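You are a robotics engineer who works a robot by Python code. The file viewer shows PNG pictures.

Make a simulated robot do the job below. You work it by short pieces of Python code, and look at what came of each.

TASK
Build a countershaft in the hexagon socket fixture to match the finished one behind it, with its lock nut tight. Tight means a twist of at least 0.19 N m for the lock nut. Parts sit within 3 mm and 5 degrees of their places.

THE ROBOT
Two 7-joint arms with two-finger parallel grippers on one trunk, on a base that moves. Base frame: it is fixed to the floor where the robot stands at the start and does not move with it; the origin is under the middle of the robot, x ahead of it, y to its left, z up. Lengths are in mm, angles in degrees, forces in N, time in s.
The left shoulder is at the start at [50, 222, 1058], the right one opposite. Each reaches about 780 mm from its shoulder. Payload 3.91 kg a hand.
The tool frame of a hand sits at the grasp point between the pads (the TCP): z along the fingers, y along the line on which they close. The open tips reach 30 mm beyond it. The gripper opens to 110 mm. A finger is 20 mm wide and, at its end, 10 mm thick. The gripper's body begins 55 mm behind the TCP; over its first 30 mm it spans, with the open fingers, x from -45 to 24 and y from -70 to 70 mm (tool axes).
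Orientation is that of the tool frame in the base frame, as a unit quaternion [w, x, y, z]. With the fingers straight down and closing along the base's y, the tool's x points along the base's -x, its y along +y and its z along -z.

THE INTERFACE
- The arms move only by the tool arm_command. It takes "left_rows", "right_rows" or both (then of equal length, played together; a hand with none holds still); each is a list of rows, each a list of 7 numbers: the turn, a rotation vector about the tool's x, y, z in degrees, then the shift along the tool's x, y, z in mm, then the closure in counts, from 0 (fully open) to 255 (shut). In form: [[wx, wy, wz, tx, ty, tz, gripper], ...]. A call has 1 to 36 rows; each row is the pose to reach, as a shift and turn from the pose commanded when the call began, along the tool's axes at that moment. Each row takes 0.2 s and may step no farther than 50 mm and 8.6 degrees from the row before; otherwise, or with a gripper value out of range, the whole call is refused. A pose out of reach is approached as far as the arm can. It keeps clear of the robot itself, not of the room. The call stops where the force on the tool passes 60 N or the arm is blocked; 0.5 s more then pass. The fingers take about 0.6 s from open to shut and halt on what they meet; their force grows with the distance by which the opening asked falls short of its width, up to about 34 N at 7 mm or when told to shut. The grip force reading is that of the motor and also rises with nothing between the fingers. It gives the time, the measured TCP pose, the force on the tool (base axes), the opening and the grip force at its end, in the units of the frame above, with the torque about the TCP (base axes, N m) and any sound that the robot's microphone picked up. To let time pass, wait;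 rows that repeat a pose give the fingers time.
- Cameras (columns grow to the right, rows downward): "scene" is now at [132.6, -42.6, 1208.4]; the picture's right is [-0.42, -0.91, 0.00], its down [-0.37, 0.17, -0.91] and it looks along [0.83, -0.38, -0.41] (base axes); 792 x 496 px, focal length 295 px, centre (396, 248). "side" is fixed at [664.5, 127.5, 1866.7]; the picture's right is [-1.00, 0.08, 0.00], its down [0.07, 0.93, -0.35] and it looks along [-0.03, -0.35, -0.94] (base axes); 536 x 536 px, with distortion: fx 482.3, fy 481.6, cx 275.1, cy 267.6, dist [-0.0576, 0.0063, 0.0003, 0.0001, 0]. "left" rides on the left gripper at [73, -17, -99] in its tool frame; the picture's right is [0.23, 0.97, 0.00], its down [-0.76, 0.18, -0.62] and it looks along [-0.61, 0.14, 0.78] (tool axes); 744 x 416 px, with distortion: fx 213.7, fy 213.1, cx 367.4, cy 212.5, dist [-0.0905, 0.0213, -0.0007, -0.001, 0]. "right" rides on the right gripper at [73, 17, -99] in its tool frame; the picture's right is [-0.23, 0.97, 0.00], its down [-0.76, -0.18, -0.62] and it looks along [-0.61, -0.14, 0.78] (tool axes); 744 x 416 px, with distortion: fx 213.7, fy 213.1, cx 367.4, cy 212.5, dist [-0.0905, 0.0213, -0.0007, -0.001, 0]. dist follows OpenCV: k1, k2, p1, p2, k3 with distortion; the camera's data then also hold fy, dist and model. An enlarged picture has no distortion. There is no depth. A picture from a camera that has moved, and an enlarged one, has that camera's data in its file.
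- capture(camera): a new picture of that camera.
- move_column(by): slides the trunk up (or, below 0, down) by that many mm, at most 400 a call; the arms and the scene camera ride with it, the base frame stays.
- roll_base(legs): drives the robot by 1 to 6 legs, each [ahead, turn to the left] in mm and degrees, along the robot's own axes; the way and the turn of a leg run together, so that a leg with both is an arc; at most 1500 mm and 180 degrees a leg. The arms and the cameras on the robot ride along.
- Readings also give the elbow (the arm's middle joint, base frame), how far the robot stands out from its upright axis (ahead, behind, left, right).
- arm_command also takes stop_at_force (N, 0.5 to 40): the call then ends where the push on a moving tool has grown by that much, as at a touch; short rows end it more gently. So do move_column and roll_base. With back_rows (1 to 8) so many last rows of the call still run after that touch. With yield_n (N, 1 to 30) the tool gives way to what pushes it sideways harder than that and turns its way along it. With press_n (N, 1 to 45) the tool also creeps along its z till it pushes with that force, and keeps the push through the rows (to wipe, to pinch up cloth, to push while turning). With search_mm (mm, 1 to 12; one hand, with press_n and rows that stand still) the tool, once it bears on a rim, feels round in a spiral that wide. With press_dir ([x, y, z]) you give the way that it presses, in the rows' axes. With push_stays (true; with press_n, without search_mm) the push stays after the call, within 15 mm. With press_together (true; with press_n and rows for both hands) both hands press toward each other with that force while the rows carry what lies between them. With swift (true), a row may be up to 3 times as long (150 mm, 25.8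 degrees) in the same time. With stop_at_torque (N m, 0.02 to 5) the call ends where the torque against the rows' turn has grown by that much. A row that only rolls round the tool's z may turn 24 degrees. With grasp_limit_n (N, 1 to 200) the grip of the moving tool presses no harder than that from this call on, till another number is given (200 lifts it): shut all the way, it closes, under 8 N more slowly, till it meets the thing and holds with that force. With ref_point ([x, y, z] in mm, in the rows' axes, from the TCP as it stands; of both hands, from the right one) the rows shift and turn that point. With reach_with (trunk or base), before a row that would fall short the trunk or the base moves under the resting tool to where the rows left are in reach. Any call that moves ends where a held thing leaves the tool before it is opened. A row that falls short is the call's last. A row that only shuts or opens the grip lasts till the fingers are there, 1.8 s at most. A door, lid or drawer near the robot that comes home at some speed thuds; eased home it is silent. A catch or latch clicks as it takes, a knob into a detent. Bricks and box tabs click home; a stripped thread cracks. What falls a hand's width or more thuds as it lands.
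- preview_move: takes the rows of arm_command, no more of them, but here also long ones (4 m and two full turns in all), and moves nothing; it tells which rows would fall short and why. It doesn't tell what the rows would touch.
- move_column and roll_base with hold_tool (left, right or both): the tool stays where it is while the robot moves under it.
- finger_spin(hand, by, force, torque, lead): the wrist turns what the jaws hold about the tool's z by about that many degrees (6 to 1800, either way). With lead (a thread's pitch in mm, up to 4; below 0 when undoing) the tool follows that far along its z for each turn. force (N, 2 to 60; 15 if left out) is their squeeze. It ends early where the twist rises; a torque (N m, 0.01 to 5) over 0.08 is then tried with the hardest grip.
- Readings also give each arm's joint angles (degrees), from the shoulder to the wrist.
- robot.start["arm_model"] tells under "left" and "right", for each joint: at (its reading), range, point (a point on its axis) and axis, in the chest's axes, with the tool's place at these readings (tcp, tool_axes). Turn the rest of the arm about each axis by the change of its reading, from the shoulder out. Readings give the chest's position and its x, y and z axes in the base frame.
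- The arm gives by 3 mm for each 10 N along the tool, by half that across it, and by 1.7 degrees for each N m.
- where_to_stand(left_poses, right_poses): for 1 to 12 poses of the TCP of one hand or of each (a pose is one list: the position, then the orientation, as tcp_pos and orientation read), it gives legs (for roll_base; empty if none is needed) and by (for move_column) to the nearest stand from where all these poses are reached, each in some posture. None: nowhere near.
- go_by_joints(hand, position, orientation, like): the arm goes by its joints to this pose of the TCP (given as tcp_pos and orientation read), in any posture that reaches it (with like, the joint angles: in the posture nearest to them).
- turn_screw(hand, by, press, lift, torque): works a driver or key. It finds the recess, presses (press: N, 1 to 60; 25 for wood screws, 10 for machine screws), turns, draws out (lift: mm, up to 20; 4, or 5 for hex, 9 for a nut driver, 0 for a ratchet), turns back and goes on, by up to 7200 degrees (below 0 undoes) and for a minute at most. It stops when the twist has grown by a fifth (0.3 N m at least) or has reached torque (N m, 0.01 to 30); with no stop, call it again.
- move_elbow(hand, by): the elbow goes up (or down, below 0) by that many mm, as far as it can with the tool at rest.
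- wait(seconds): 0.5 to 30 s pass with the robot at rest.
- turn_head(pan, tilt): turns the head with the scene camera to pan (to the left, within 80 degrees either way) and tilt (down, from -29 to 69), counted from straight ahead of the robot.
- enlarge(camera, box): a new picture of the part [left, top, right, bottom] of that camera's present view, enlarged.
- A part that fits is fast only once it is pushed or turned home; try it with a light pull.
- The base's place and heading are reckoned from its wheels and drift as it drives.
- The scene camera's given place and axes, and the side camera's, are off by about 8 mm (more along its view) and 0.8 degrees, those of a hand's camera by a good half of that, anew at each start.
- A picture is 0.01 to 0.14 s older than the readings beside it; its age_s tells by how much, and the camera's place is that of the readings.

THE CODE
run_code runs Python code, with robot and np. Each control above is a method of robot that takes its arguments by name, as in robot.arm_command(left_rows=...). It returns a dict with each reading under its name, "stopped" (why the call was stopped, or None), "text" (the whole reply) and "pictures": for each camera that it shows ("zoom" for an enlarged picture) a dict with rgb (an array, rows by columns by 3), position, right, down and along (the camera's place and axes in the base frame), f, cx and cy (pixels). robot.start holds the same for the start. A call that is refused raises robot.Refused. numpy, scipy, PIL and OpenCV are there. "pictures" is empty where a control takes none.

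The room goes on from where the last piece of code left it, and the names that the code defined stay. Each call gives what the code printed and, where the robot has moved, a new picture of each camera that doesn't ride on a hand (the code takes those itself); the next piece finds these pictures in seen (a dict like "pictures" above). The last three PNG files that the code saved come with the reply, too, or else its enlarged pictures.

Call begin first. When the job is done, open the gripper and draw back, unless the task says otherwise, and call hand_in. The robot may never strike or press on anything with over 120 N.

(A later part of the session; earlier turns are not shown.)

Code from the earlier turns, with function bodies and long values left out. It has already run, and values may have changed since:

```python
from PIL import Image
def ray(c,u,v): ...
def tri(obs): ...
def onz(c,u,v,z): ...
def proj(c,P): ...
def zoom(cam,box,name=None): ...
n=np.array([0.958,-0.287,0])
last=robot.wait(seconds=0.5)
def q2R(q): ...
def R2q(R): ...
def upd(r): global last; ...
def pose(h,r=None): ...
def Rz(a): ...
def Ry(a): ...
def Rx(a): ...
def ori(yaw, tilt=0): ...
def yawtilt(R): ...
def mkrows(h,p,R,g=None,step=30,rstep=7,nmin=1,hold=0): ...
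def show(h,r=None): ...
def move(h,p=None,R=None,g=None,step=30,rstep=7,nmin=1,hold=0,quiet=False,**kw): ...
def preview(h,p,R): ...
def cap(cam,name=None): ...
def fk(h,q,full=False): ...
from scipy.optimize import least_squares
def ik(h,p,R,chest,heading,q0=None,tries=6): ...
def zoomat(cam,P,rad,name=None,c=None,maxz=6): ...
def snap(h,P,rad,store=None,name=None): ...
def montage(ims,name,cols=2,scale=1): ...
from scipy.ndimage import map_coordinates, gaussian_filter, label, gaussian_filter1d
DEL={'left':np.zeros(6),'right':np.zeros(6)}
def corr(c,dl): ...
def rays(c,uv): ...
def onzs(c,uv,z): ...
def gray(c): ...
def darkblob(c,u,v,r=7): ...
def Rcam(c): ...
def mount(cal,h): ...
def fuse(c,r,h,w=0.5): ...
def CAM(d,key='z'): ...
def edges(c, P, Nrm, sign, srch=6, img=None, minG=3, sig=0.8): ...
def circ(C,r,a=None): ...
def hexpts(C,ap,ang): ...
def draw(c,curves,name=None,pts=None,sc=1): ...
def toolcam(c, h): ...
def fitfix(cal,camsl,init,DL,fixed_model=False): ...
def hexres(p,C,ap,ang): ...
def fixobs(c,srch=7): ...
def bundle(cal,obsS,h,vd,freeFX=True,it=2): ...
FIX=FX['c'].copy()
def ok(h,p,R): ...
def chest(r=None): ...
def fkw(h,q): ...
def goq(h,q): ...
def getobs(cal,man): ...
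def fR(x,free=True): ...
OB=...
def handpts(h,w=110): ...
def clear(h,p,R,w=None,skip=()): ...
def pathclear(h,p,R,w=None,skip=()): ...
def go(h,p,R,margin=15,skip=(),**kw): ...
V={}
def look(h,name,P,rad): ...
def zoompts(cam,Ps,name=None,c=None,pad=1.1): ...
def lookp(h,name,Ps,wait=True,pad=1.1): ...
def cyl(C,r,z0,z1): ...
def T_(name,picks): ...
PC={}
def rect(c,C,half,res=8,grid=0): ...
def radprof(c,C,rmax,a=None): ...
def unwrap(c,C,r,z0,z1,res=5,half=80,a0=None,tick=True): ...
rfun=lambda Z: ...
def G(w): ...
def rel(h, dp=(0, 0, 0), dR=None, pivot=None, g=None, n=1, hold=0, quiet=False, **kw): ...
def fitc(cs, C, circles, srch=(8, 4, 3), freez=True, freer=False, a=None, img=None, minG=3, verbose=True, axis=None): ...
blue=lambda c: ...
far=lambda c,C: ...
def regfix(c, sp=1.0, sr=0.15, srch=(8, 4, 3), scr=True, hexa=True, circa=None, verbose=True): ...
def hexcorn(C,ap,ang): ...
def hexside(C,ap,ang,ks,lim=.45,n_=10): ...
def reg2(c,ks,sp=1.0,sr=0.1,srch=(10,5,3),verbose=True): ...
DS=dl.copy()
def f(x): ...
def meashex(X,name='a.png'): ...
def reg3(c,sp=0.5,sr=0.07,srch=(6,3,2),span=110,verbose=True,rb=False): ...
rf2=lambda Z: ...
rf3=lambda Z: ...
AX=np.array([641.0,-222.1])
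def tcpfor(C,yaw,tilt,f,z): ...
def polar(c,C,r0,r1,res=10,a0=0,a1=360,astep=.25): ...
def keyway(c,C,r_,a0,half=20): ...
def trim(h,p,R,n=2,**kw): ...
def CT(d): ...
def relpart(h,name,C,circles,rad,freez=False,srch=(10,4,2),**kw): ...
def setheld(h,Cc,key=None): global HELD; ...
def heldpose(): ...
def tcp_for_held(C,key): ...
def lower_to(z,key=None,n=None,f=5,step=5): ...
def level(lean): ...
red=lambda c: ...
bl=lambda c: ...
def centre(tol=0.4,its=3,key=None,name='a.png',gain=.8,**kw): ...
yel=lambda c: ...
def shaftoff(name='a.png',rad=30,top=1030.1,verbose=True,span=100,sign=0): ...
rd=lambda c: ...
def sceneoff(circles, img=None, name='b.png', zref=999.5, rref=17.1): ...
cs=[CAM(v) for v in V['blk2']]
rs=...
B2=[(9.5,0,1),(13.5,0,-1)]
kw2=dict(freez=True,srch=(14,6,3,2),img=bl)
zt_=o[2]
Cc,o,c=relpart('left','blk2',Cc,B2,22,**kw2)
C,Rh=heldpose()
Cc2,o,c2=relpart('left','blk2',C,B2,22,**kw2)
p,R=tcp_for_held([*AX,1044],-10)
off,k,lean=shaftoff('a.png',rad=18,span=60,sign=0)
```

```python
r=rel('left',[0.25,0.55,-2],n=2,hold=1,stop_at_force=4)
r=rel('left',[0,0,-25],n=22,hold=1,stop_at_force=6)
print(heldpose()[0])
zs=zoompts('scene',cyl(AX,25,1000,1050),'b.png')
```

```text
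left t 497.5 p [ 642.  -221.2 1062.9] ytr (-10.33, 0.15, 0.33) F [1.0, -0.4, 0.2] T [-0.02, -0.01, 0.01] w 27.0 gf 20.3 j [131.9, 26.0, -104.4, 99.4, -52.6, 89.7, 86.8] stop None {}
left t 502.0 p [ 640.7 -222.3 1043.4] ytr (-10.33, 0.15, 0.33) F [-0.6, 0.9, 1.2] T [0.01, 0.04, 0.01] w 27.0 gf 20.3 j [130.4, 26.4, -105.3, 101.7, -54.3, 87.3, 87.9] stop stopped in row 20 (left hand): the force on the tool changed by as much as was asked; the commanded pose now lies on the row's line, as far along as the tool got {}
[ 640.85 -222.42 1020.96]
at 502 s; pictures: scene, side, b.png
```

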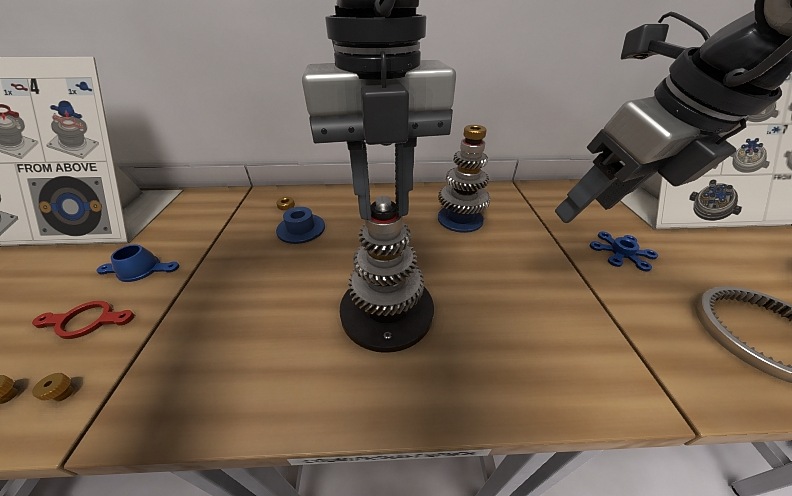

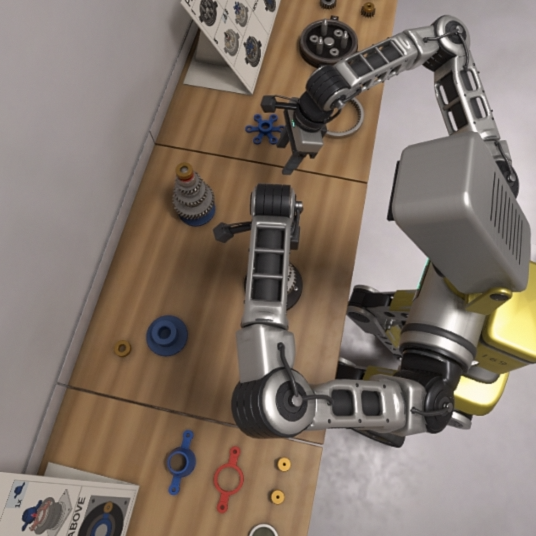

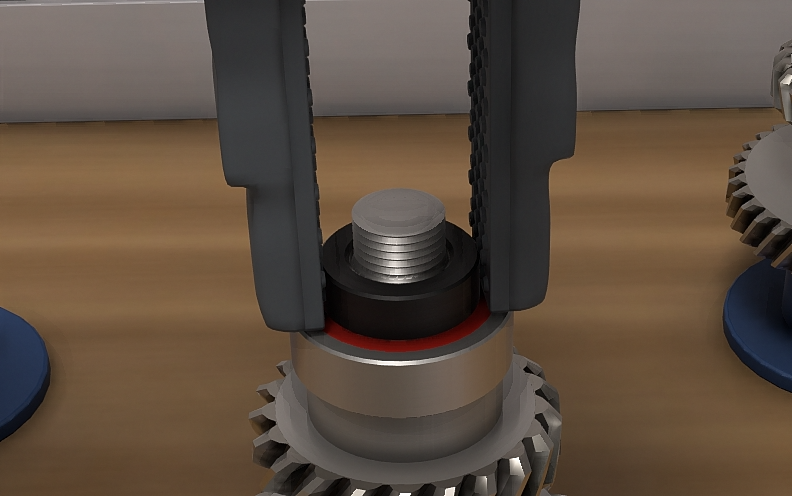

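```python
rel('left',g=G(50),hold=1)
rel('left',[0,0,50],n=5)
OB['stack']=[(FIX[:2],[(899,915,48),(915,937,25),(937,953,38),(953,976,22),(976,989,28),(989,1012,20),(1012,1021,14),(1000,1031,9)])]
go('left',[800,-130,1080],ori(-20,15))
go('left',[890,-90,990],ori(-20,40),g=G(56),step=20)
d=lookp('left','nut',cyl([973.5,-105.5],26,849,864));Image.fromarray(d['c']['rgb']).save('a.png');Image.fromarray(d['z']['rgb']).save('b.png')
cs=corr(corr(cap('scene'),DEL['scene']),DS)
for uv in [(250,187),(514,181)]:
    p=onzs(cs,uv,850)[0];print(p,p@n)
for uv in [(247,163),(518,160)]:
    o,dd=ray(cs,*uv);print([ (nn,(o+dd*(nn-o@n)/(dd@n))[2].round()) for nn in (1040,1050,1060)])
print(np.array([973.5,-105.5,0])@n)
c=corr(V['shaft'][1]['c'],DEL['left'])
for yaw in (-107,-160): print(robot.preview_move(left_rows=mkrows('left',[973.5,-105.5,882],ori(yaw,0),step=60,rstep=15))['text'])
```

```text
left t 502.8 p [ 642.5 -221.5 1043.5] ytr (-10.33, 0.15, 0.33) F [0.6, -0.2, -1.2] T [-0.01, 0.02, -0.03] w 50.1 gf 0.1 j [130.3, 26.4, -105.3, 101.5, -54.4, 87.4, 87.8] stop None {}
left t 504.3 p [ 641.6 -222.  1094.5] ytr (-10.33, 0.15, 0.33) F [1.4, 0.2, -0.9] T [-0.01, 0.01, 0.0] w 50.1 gf 0.0 j [133.6, 25.1, -102.2, 94.8, -50.6, 94.3, 85.4] stop None {}
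left t 506.2 p [ 801.7 -129.7 1078.6] ytr (-19.94, 14.65, -0.24) F [-0.4, -0.5, 0.1] T [0.01, 0.02, -0.02] w 50.1 gf 0.1 j [131.1, 44.6, -108.0, 94.0, -73.0, 91.6, 54.7] stop None {}
left t 508.2 p [888.  -89.  990.6] ytr (-20.17, 40.37, 0.44) F [-0.1, -0.5, 0.2] T [0.02, 0.0, -0.01] w 56.1 gf 0.0 j [123.4, 61.0, -117.1, 108.2, -108.4, 64.2, 60.4] stop None {}
[1085.55  -31.01  850.  ] 1048.853401990623
[ 904.76 -629.63  850.  ] 1047.4616888305063
[(1040, np.float64(913.0)), (1050, np.float64(908.0)), (1060, np.float64(904.0))]
[(1040, np.float64(906.0)), (1050, np.float64(902.0)), (1060, np.float64(897.0))]
962.8915
every row is in reach
every row is in reach
at 509 s; pictures: scene, side, a.png, b.png
```

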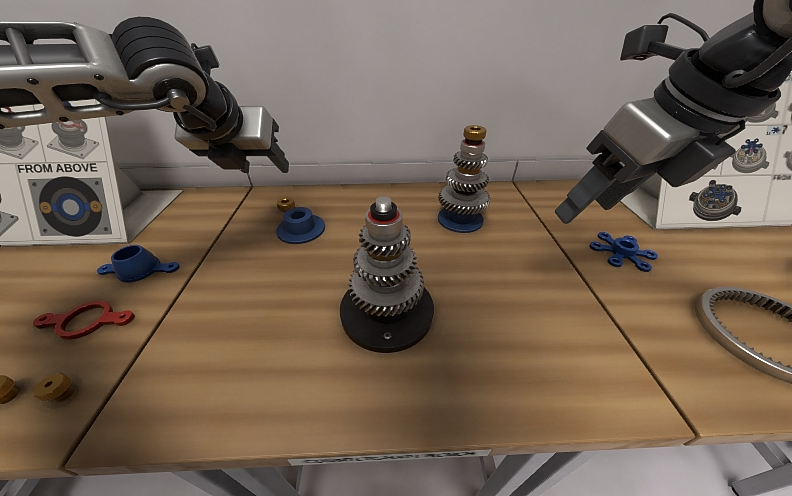

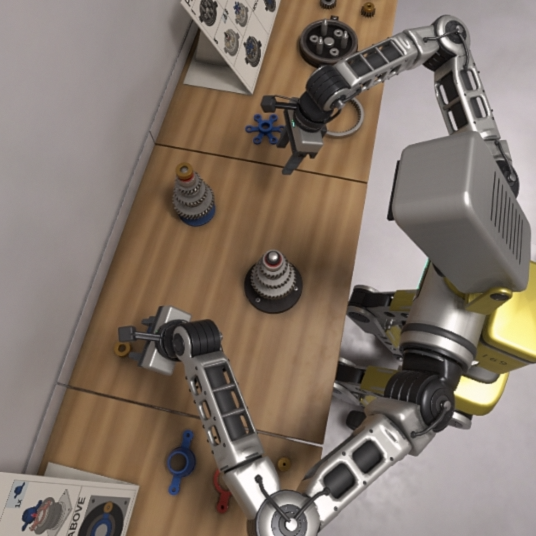

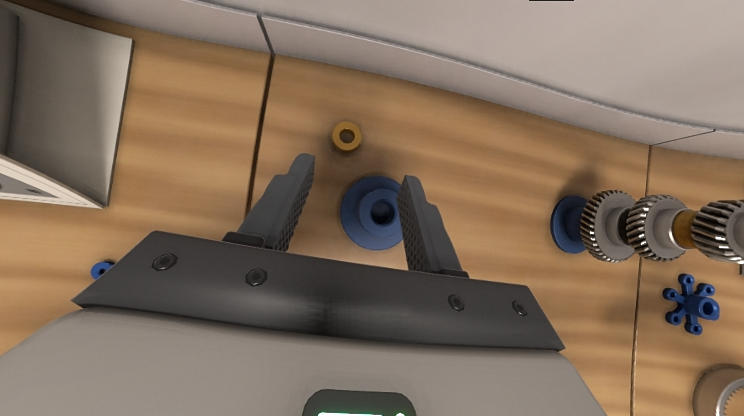

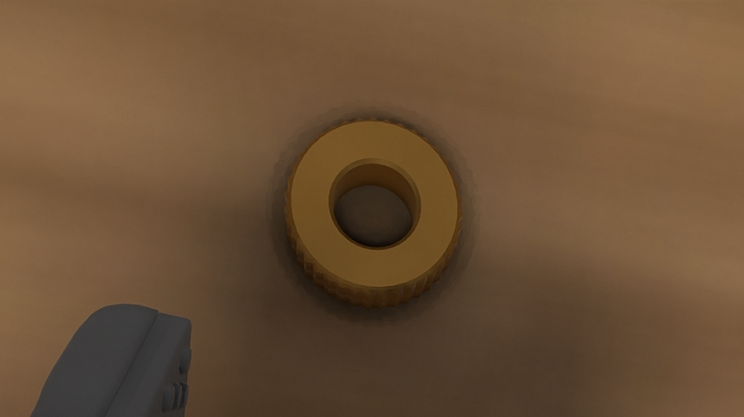

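```python
NUT=np.array([973.5,-105.5,862.5])
def wallclear(h,p,R): return 1048-((handpts(h,last[h+'_width'])@R.T+p)@n).max()
for yaw in (-90,-107,-120,-135,-150,-165): print(yaw,round(wallclear('left',NUT+[0,0,20],ori(yaw,0)),1))
go('left',[880,-90,1000],ori(-60,15),step=20)
go('left',[900,-90,980],ori(-110,0),step=20)
go('left',[*NUT[:2],925],ori(-110,0),step=10)
d=lookp('left','nut',cyl(NUT,26,849,864))
cs=[CAM(v) for v in V['nut']]
C,rs,E=fitc(cs,NUT,[(8.9,0,0),(16.3,0,0)],srch=(10,5,3),freer=True)
print(radprof(cs[-1],C,20),wallclear('left',*pose('left')))
draw(cs[-1],[circ(C,rs[0])[0],circ(C,rs[1])[0],circ(C-[0,0,13],17)[0]],'a.png',sc=2);
```

```text
-90 6.1
-107 12.8
-120 3.5
-135 -2.0
-150 -1.6
-165 4.7
left t 510.6 p [879.  -90.5 999. ] ytr (-59.88, 15.12, -0.22) F [-0.4, -0.3, 0.0] T [-0.03, 0.01, 0.0] w 56.1 gf 0.1 j [119.1, 52.4, -110.1, 83.4, -72.7, 80.4, -2.7] stop None {}
left t 512.7 p [901.2 -92.8 980.3] ytr (-110.11, -0.16, 0.03) F [-0.2, -0.6, 0.7] T [-0.01, 0.03, -0.02] w 56.1 gf 0.1 j [112.8, 40.1, -109.4, 64.3, -72.7, 93.9, -59.8] stop None {}
left t 515.2 p [ 971.6 -102.7  924.5] ytr (-109.95, 0.03, 0.16) F [-0.1, 0.2, 0.3] T [-0.03, -0.02, 0.0] w 56.1 gf 0.1 j [99.9, 24.0, -108.6, 27.2, -73.0, 91.7, -79.4] stop None {}
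C [ 972.7  -105.28  863.96] r [ 8.97 16.47] n 603 inl 0.64 med 0.187
[(np.float64(9.3), 13), (np.float64(16.55), -15)] 12.726886380641417
at 516 s; pictures: scene, side, a.png
```

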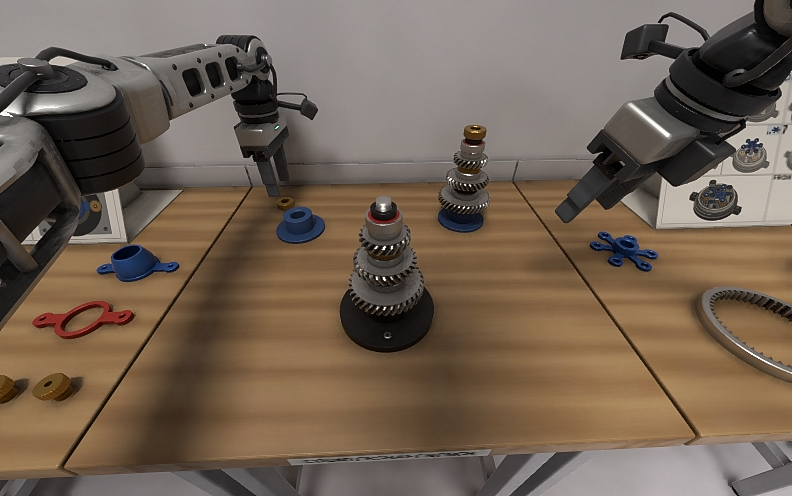

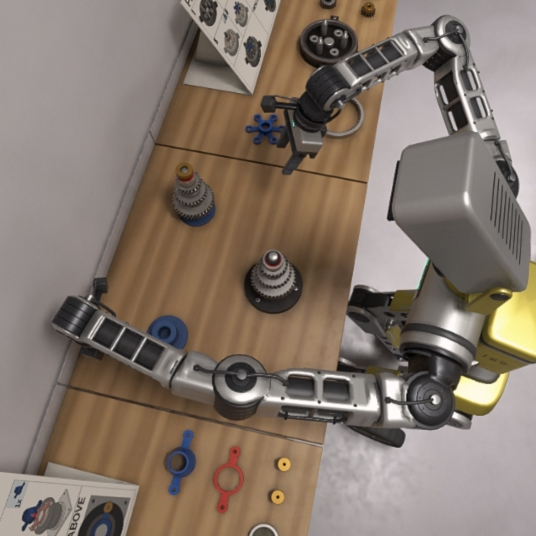

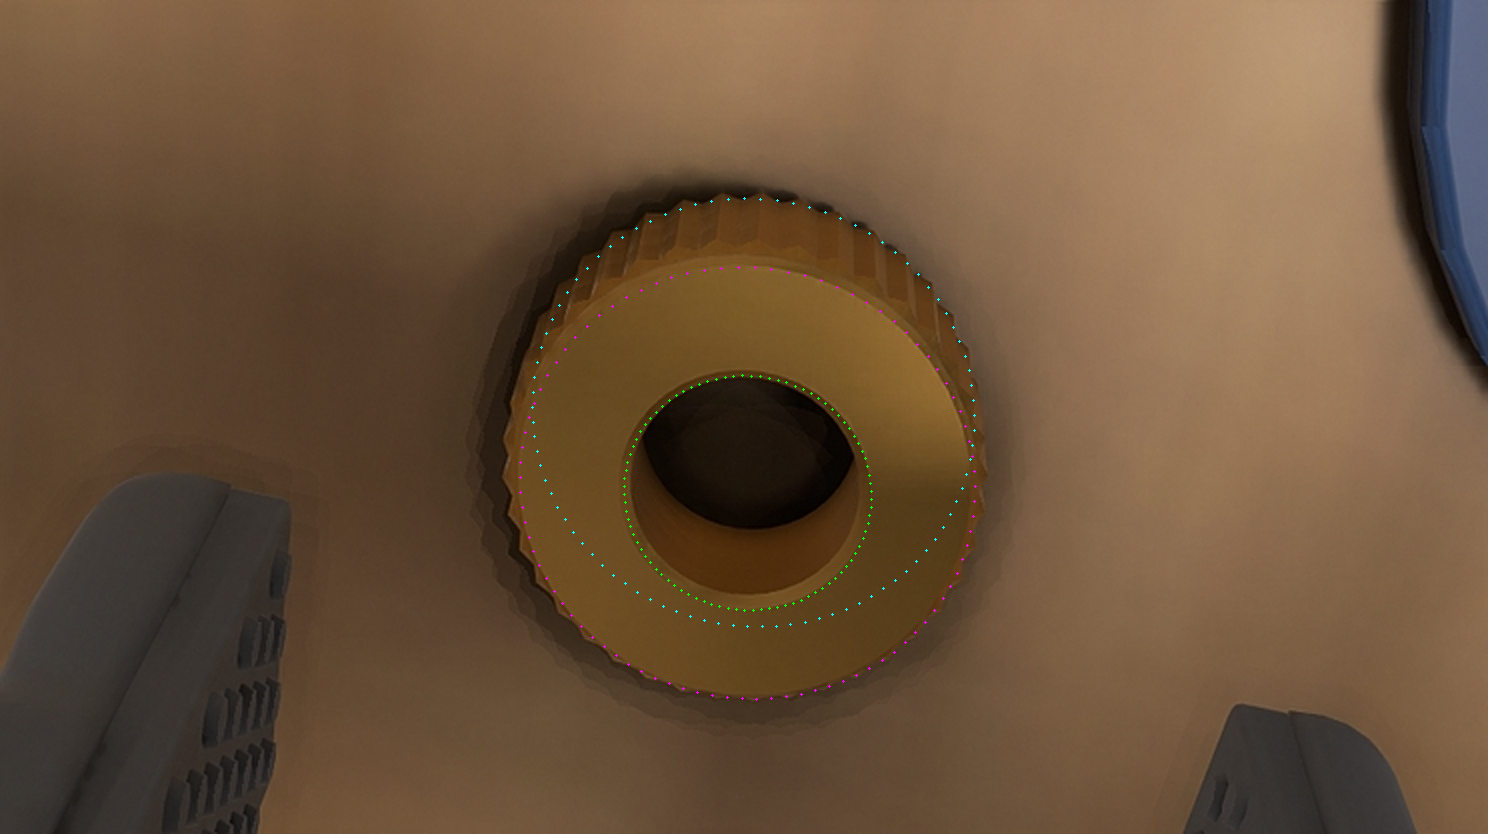

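```python
NU=[(9.1,0,1),(16.5,0,-1)];kw3=dict(freez=True,srch=(14,6,3,2),img=lambda c:c['rgb'][...,1].astype(float)*2-c['rgb'][...,2]*1.5)
NUT=np.array([972.7,-105.3,863.])
trim('left',[*NUT[:2],897],ori(-110,0),n=6,hold=1,stop_at_force=4)
Cc,o,c=relpart('left','nut',NUT,NU,24,**kw3)
r=rel('left',Rz(-110)@[o[0],o[1],0]+[0,0,o[2]+19],n=12,hold=1,stop_at_force=3)
Cc,o,c=relpart('left','nut',Cc,NU,24,**kw3)
if abs(o[0])>0.5 or abs(o[1])>1:
    rel('left',Rz(-110)@[o[0],o[1],0],n=2,hold=1)
    Cc,o,c=relpart('left','nut',Cc,NU,24,**kw3)
draw(c,[circ(Cc,9.1)[0],circ(Cc,16.5)[0],circ(Cc-[0,0,12],8.25)[0]],'a.png',sc=2);
```

```text
left t 517.3 p [ 974.8 -105.9  897.3] ytr (-109.79, -0.07, 0.09) F [0.0, -0.4, 0.0] T [0.01, -0.03, 0.0] w 56.1 gf 0.1 j [96.9, 23.4, -108.4, 26.2, -73.2, 89.1, -79.7] stop None {}
C [ 973.04 -107.82  866.5 ] r [ 9.1 16.5] n 79 inl 0.99 med 0.049
fwd,left,up [  2.09  -1.01 -31.  ] tool [ 2.12  0.96 31.  ]
left t 520.6 p [ 973.3 -107.8  885.6] ytr (-109.79, -0.07, 0.09) F [-0.1, -0.2, 0.1] T [0.02, 0.0, -0.01] w 56.1 gf 0.1 j [95.9, 23.7, -108.4, 27.5, -73.3, 87.8, -78.8] stop None {}
C [ 972.3  -109.7   868.84] r [ 9.1 16.5] n 84 inl 1.0 med 0.069
fwd,left,up [  1.96  -0.14 -16.76] tool [ 1.98  0.11 16.76]
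left t 521.8 p [ 972.2 -110.9  885.7] ytr (-109.95, -0.07, 0.09) F [0.2, -0.4, -0.8] T [0.0, -0.01, 0.0] w 56.1 gf 0.0 j [96.1, 24.0, -108.4, 28.7, -73.4, 87.6, -78.0] stop None {}
C [ 973.26 -110.59  869.15] r [ 9.1 16.5] n 82 inl 1.0 med 0.072
fwd,left,up [ -0.27   0.71 -16.75] tool [-0.25 -0.74 16.75]
at 522 s; pictures: scene, side, a.png
```

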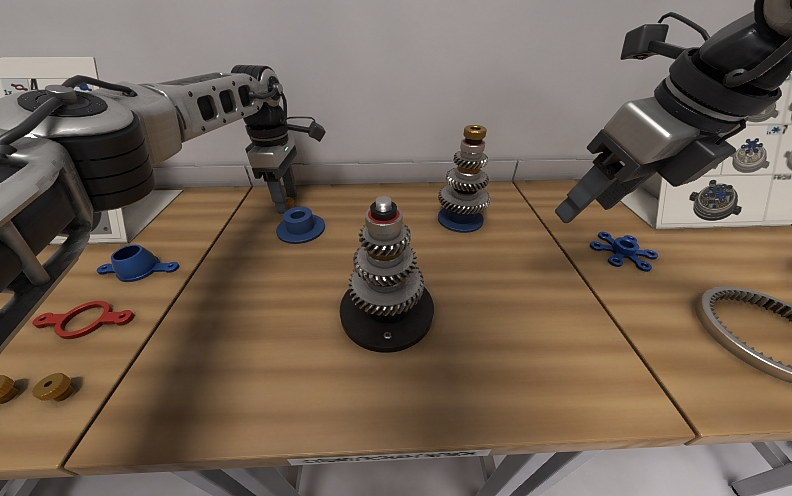

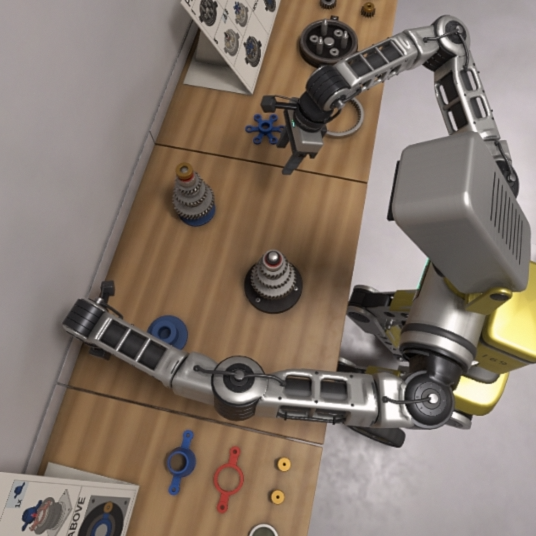

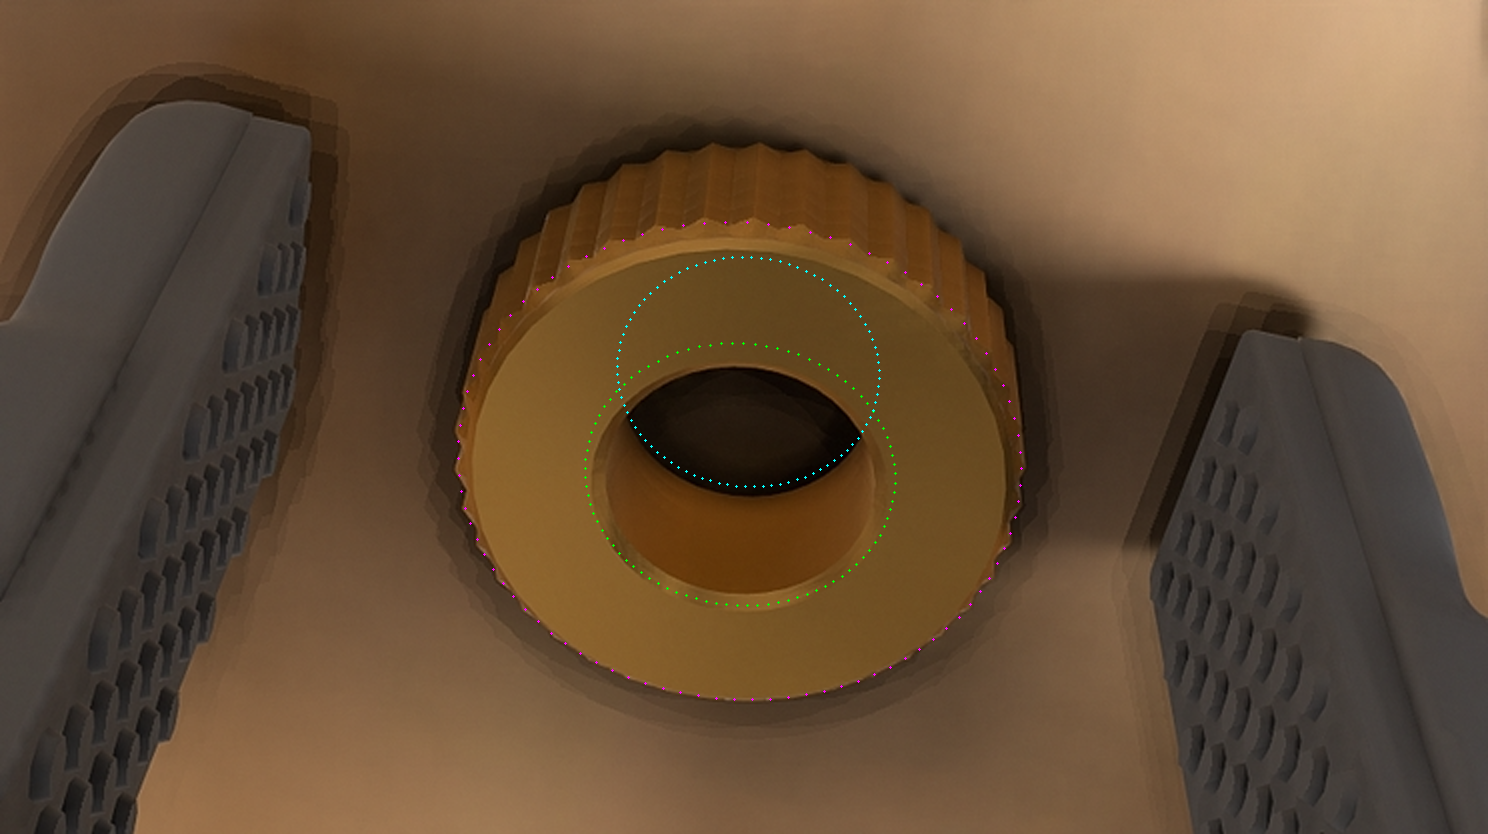

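```python
d=V['nut'][-1];c=CT(d)
for z in (862,863,864):
    P=onzs(c,np.array([(472,470),(1007,470),(740,250),(745,698),(550,310),(940,325)])/2,z)
    s=least_squares(lambda x: np.linalg.norm(P[:,:2]-x[:2],axis=1)-x[2],[973,-105,16]);print(z,s.x,s.fun)
NUT=np.array([*s.x[:2],863.])
P=onzs(c,np.array([(472,470),(1007,470),(740,250),(745,698),(550,310),(940,325)])/2,863);s=least_squares(lambda x: np.linalg.norm(P[:,:2]-x[:2],axis=1)-x[2],[973,-105,16]);NUT=np.array([*s.x[:2],863.])
C,rs,E=fitc([c],NUT,[(9.1,0,0),(16.5,0,0)],srch=(3,2),freez=False,freer=True,minG=1.5)
NU=[(rs[0],0,0),(rs[1],0,0)]
p,R=pose('left');o=Rz(110)@(C-p);print(o)
rel('left',Rz(-110)@[o[0],o[1],0]+[0,0,-3],n=4,hold=1,stop_at_force=3)
def nutfit(C):
    d=lookp('left','nut',cyl(C,24,C[2]-4,C[2]+2));c=CT(d)
    # coarse grid search on edge strength, then refine
    g=gaussian_filter(gray(c),1.0);best=(-1,None)
    for dx in np.arange(-2.5,2.6,.2):
        for dy in np.arange(-2.5,2.6,.2):
            sc_=0
            for r_,_,_ in NU:
                a=proj(c,circ(C+[dx,dy,0],r_-.2)[0]);b=proj(c,circ(C+[dx,dy,0],r_+.2)[0])
                sc_+=np.minimum(abs(map_coordinates(g,a[:,::-1].T,order=1)-map_coordinates(g,b[:,::-1].T,order=1)),8).mean()
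            if sc_>best[0]: best=(sc_,C+[dx,dy,0])
    Cc,_,_=fitc([c],best[1],NU,srch=(3,2),freez=True,minG=1.5)
    p,R=pose('left');o=Rz(-yawtilt(R)[0])@(Cc-p);print('fwd,left,up',o,'tool',R.T@(Cc-p))
    draw(c,[circ(Cc,NU[0][0])[0],circ(Cc,NU[1][0])[0],circ(Cc-[0,0,12],8.25)[0]],'a.png',sc=2)
    return Cc,o,c
Cc,o,c=nutfit(C)
```

```text
862 [ 974.28 -105.24   16.75] [ 0.1  -0.03 -0.16 -0.05 -0.02  0.16]
863 [ 974.14 -105.88   16.6 ] [ 0.09 -0.03 -0.16 -0.05 -0.02  0.16]
864 [ 974.   -106.52   16.46] [ 0.09 -0.03 -0.15 -0.05 -0.02  0.16]
C [ 974.33 -105.8   863.  ] r [ 9.18 16.61] n 150 inl 0.97 med 0.036
[ -5.14   0.08 -22.9 ]
left t 523.6 p [ 973.5 -105.2  883. ] ytr (-109.95, -0.07, 0.09) F [0.0, 0.5, -0.1] T [-0.01, 0.0, 0.0] w 56.1 gf 0.0 j [95.6, 24.1, -108.4, 27.6, -73.4, 87.5, -79.1] stop None {}
C [ 972.66 -105.53  863.37] r [ 9.18 16.61] n 138 inl 0.96 med 0.03
fwd,left,up [  0.73  -0.74 -19.93] tool [ 0.75  0.71 19.93]
at 524 s; pictures: scene, side, a.png
```

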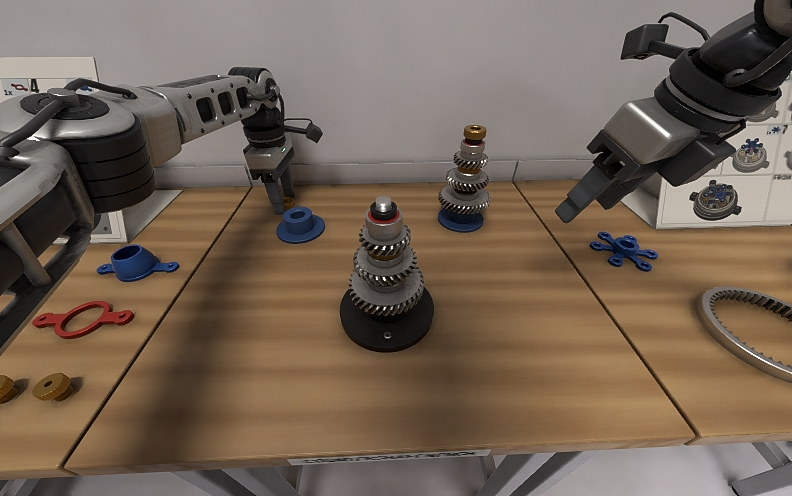

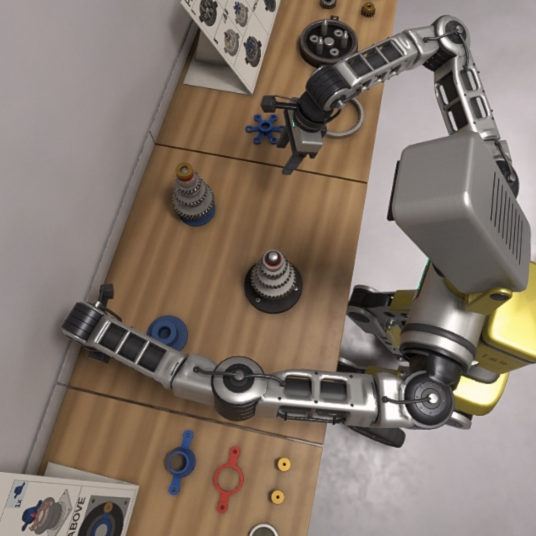

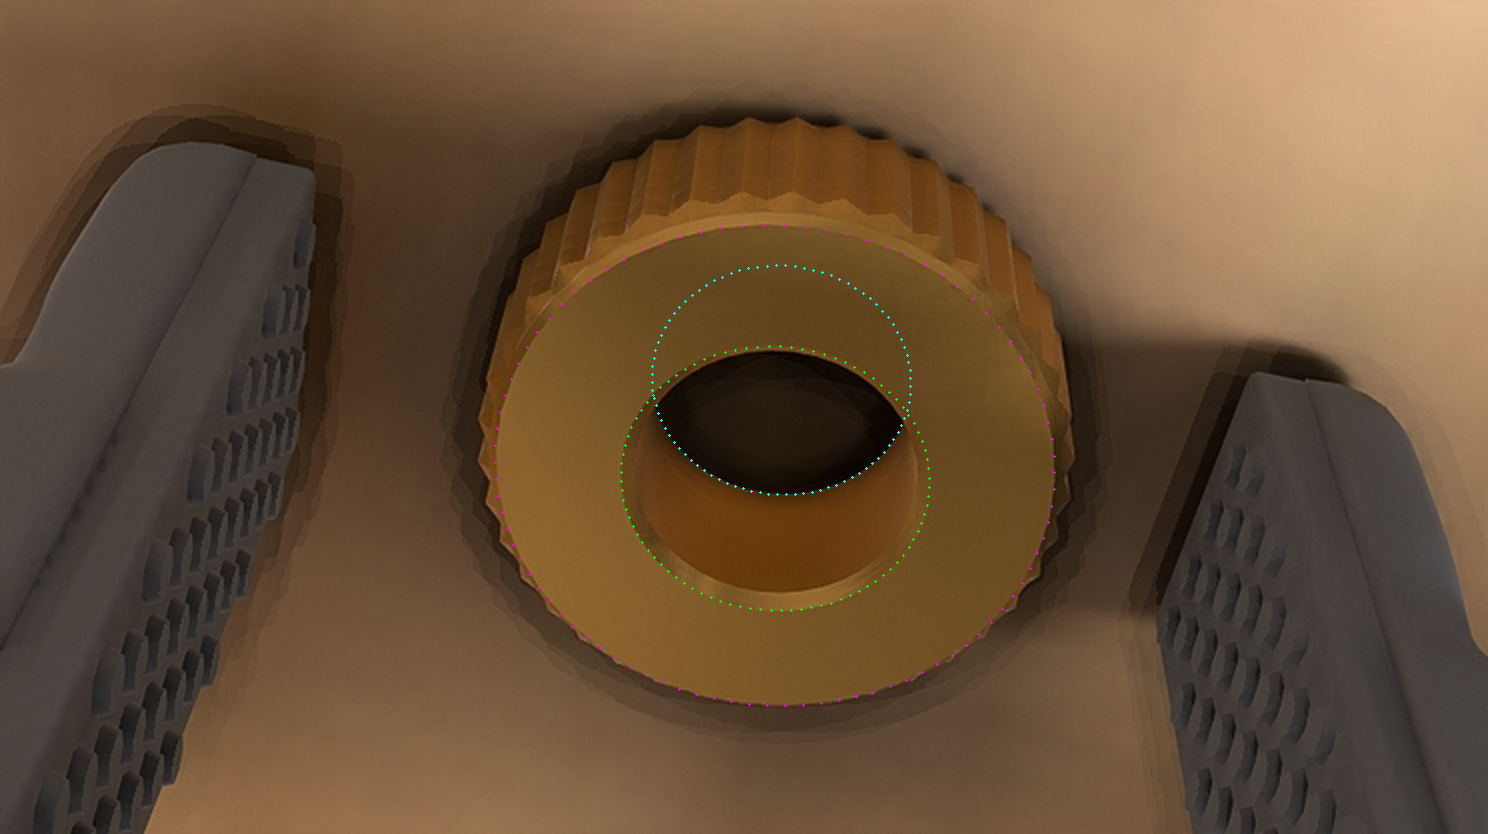

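```python
rel('left',Rz(-110)@[0.9,-0.5,0]+[0,0,-1],n=2,hold=1)
Cc,o,c=nutfit(Cc)
if abs(o[0])>0.6:
    rel('left',Rz(-110)@[o[0]*.8,0,0],n=2,hold=1);Cc,o,c=nutfit(Cc)
rel('left',g=G(41),hold=1)
rel('left',g=255,hold=2,grasp_limit_n=25)
Cc,o,c=nutfit(Cc)
setheld('left',Cc,yawtilt(pose('left')[1])[0]);HELD['ri']=9.18
rel('left',[-1,0,10],n=4,hold=1)
rel('left',[-25,7,50],n=6,hold=1)
Cc,o,c=nutfit(heldpose()[0])
```

```text
left t 524.7 p [ 973.8 -105.8  881.2] ytr (-109.95, -0.07, 0.09) F [0.0, -0.2, -0.1] T [0.0, 0.02, 0.01] w 56.1 gf 0.1 j [95.8, 24.5, -108.4, 28.8, -73.5, 87.2, -78.4] stop None {}
C [ 974.21 -105.42  862.22] r [ 9.18 16.61] n 138 inl 0.98 med 0.039
fwd,left,up [ -0.28   0.22 -19.08] tool [-0.25 -0.26 19.08]
left t 526.0 p [ 973.9 -105.6  881.3] ytr (-109.95, -0.07, 0.09) F [0.4, -0.1, -0.5] T [-0.02, 0.02, 0.0] w 42.0 gf 0.1 j [95.8, 24.5, -108.4, 28.7, -73.5, 87.2, -78.4] stop None {}
left t 527.2 p [ 973.9 -105.6  881.3] ytr (-109.95, -0.07, 0.09) F [-0.8, 0.9, 0.9] T [-0.03, 0.0, -0.02] w 33.0 gf 22.5 j [95.8, 24.5, -108.4, 28.7, -73.5, 87.2, -78.4] stop None {}
C [ 974.04 -105.4   862.31] r [ 9.18 16.61] n 130 inl 0.98 med 0.03
fwd,left,up [ -0.23   0.06 -18.99] tool [-0.21 -0.09 18.99]
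left t 528.9 p [ 972.6 -105.5  891.9] ytr (-109.79, -0.07, 0.09) F [-0.9, -0.7, -0.7] T [-0.01, 0.02, 0.0] w 33.0 gf 22.3 j [96.8, 24.8, -108.3, 29.4, -73.6, 88.1, -78.0] stop None {}
left t 530.4 p [947.3 -98.1 942.4] ytr (-109.79, -0.07, 0.09) F [0.3, -0.2, -0.3] T [-0.02, 0.04, -0.02] w 33.0 gf 22.3 j [105.8, 32.2, -111.3, 45.9, -71.7, 90.7, -70.1] stop None {}
C [947.44 -98.16 923.04] r [ 9.18 16.61] n 143 inl 1.0 med 0.045
fwd,left,up [ -0.37   0.02 -19.26] tool [-0.34 -0.05 19.26]
at 531 s; pictures: scene, side, a.png
```

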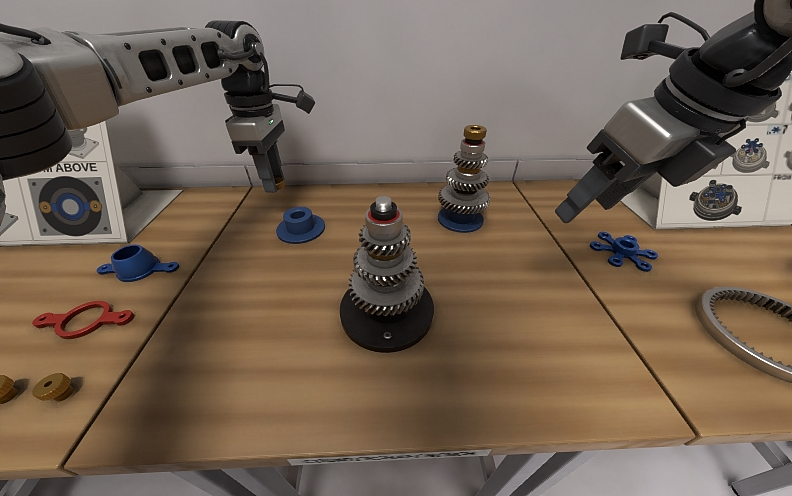

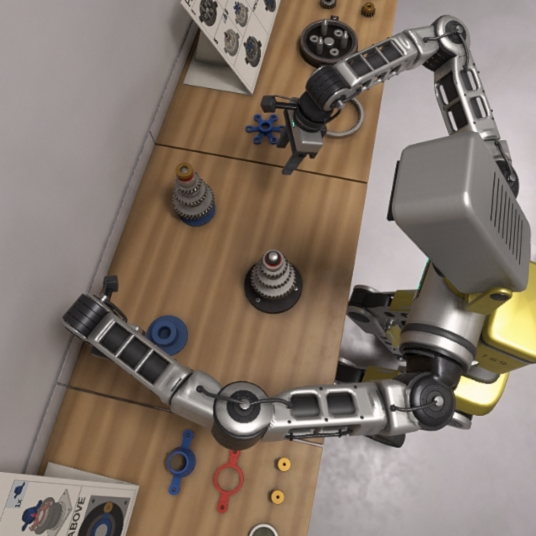

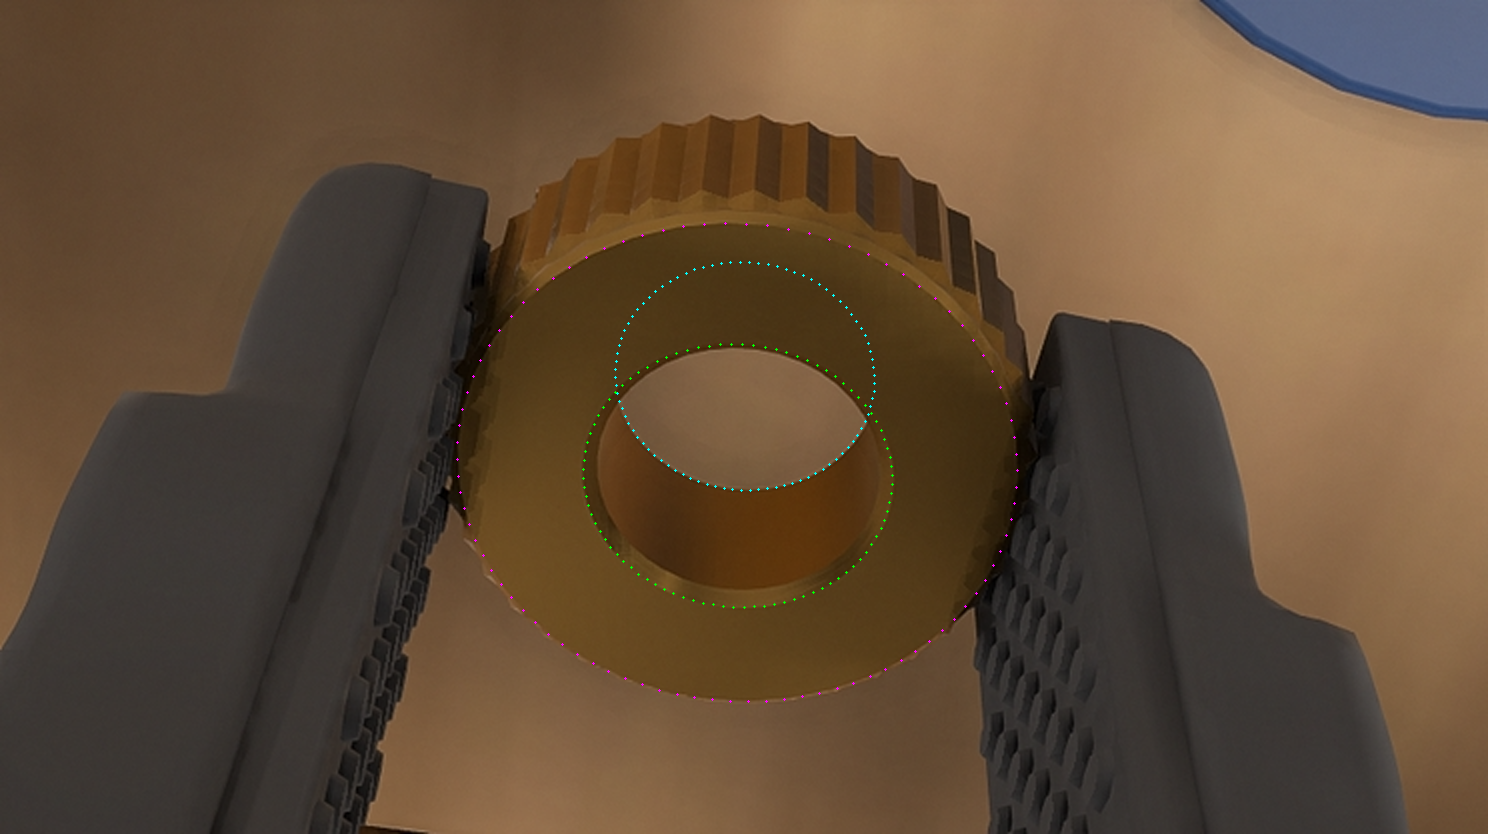

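```python
go('left',[850,-110,1040],ori(-70,0),step=20)
go('left',[760,-160,1090],ori(-30,0),step=20)
p,R=tcp_for_held([*AX,1066],5);go('left',p,R,step=12)
upd(robot.wait(seconds=0.5))
p,R=tcp_for_held([*AX,1048],5);trim('left',p,R,n=8,hold=2,stop_at_force=3)
off,k,lean=shaftoff('a.png',rad=20,span=50,sign=0)
r=rel('left',[-off[0]*.9,-off[1]*.9,1045-heldpose()[0][2]],level(lean),pivot=heldpose()[0],n=3,hold=1,stop_at_force=3)
off,k,lean=shaftoff('a.png',rad=20,span=50,sign=0)
zs=zoompts('scene',cyl(AX,25,1000,1050),'b.png')
```

```text
left t 532.7 p [ 849.7 -109.5 1040.5] ytr (-70.21, -0.03, 0.16) F [0.5, -0.3, -0.9] T [0.02, 0.03, 0.02] w 33.0 gf 22.6 j [122.4, 40.2, -110.4, 73.7, -67.0, 98.2, -10.8] stop None {}
left t 534.4 p [ 760.9 -158.8 1090.4] ytr (-29.91, -0.03, -0.11) F [0.0, -1.0, -0.4] T [0.01, 0.0, 0.02] w 33.0 gf 22.1 j [132.5, 34.2, -111.5, 83.8, -56.5, 98.3, 44.0] stop None {}
left t 537.1 p [ 640.9 -223.3 1083.9] ytr (4.81, -0.01, 0.23) F [0.5, -0.1, -1.0] T [0.01, -0.02, 0.0] w 33.0 gf 22.0 j [140.5, 23.0, -112.6, 96.3, -44.7, 87.1, 96.0] stop None {}
left t 539.8 p [ 639.8 -222.6 1067.7] ytr (5.04, -0.12, 0.22) F [-0.2, -0.2, -1.3] T [0.01, 0.01, -0.01] w 33.0 gf 22.3 j [140.2, 23.1, -114.4, 98.5, -45.2, 84.2, 96.7] stop None {}
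C [ 639.65 -222.05 1030.1 ] r [8.] n 28 inl 0.89 med 0.079
off [-0.1 -0.6] z 1048.9 key 5.16 lean deg [0.04 0.25] F [0.2, 0.6, -0.5] T [-0.01, -0.05, -0.01]
left t 541.3 p [ 640.8 -222.  1062.9] ytr (5.27, 0.23, -0.1) F [0.0, 0.0, -1.0] T [0.01, -0.01, -0.01] w 33.0 gf 22.0 j [140.0, 23.0, -114.7, 98.9, -45.5, 84.1, 96.9] stop None {}
C [ 641.09 -221.94 1030.1 ] r [8.] n 26 inl 0.85 med 0.087
off [-0.43  0.06] z 1044.0 key 5.16 lean deg [-0.28 -0.22] F [0.6, 0.4, -0.3] T [0.03, -0.02, 0.0]
at 542 s; pictures: scene, side, a.png, b.png
```

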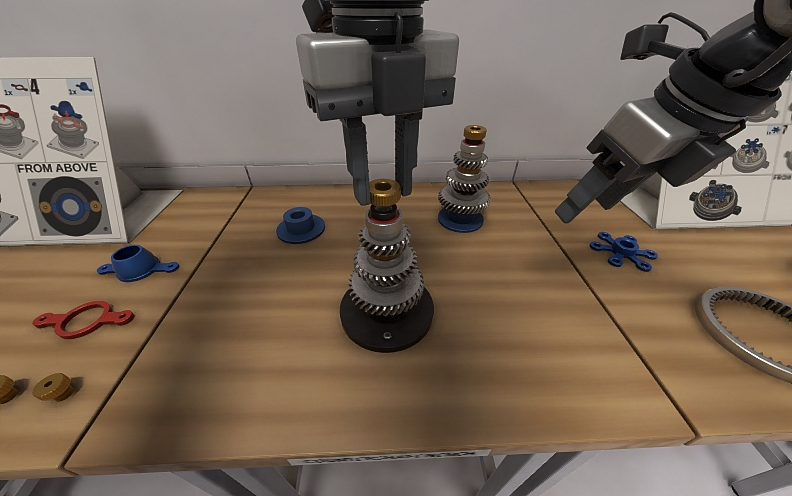

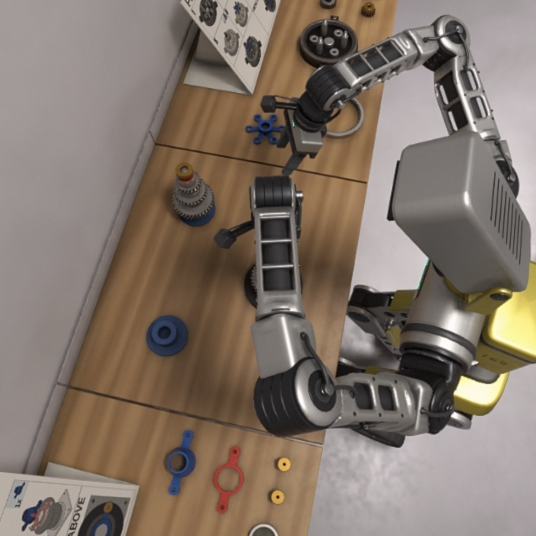

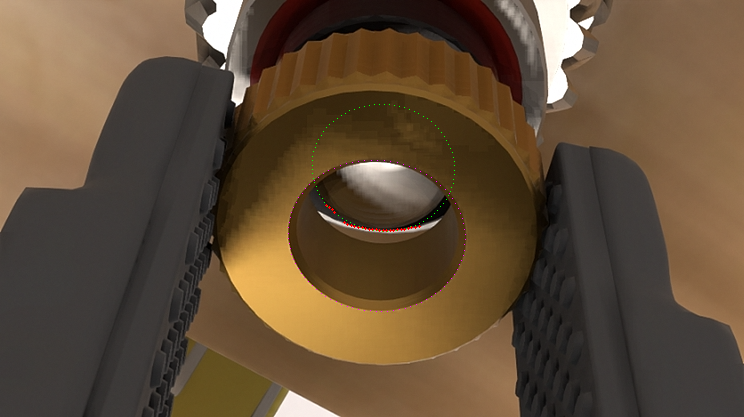

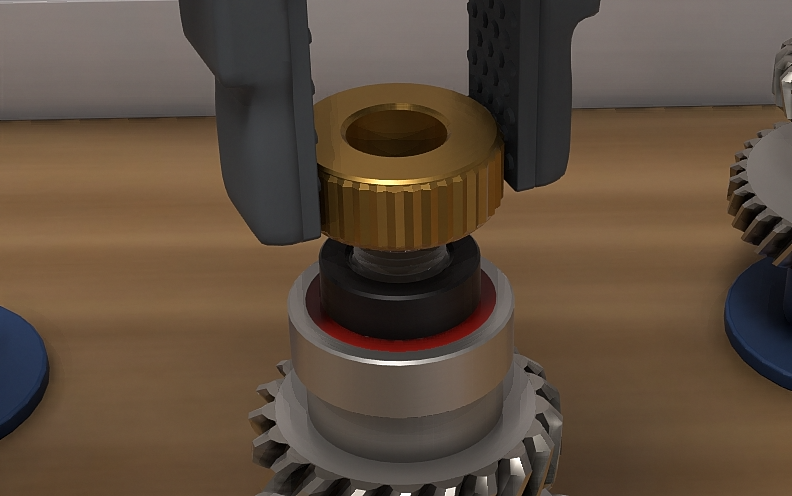

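```python
r=rel('left',[0.1,0.1,-10],n=16,hold=1,stop_at_force=4)
print(r['text'][-400:]);print(heldpose()[0])
zs=zoompts('scene',cyl(AX,25,1000,1050),'b.png')
d=lookp('left','ins',cyl(heldpose()[0],22,1030,1045));Image.fromarray(d['z']['rgb']).save('a.png');show('left')
```

```text
left t 544.2 p [ 639.5 -222.  1060.5] ytr (5.16, 0.23, -0.1) F [0.7, -0.4, 1.3] T [0.0, -0.01, 0.01] w 33.0 gf 22.6 j [139.8, 23.1, -114.8, 99.5, -45.8, 83.5, 97.1] stop stopped in row 9 (left hand): the force on the tool changed by as much as was asked; the commanded pose now lies on the row's line, as far along as the tool got {}
1.0]
robot x, y, heading: [275.4, -104.3, -28.4]
stands out: [506.0, 293.0, 389.0, 498.0]
chest position: [272.8, -103.1, 1060.3]
chest axes: [[0.8778, -0.479, 0.0], [0.479, 0.8778, -0.0001], [0.0, 0.0001, 1.0]]
head pan, tilt: [9.9, 40.0]
stopped in row 9 (left hand): the force on the tool changed by as much as was asked; the commanded pose now lies on the row's line, as far along as the tool got
[ 639.36 -221.89 1041.51]
left t 544.7 p [ 639.5 -222.  1060.5] ytr (5.16, 0.23, -0.1) F [0.5, 0.2, -0.6] T [0.0, 0.03, -0.02] w 33.0 gf 22.5 j [139.8, 23.1, -114.8, 99.5, -45.8, 83.5, 97.1] stop None {}
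at 545 s; pictures: scene, side, b.png, a.png
```

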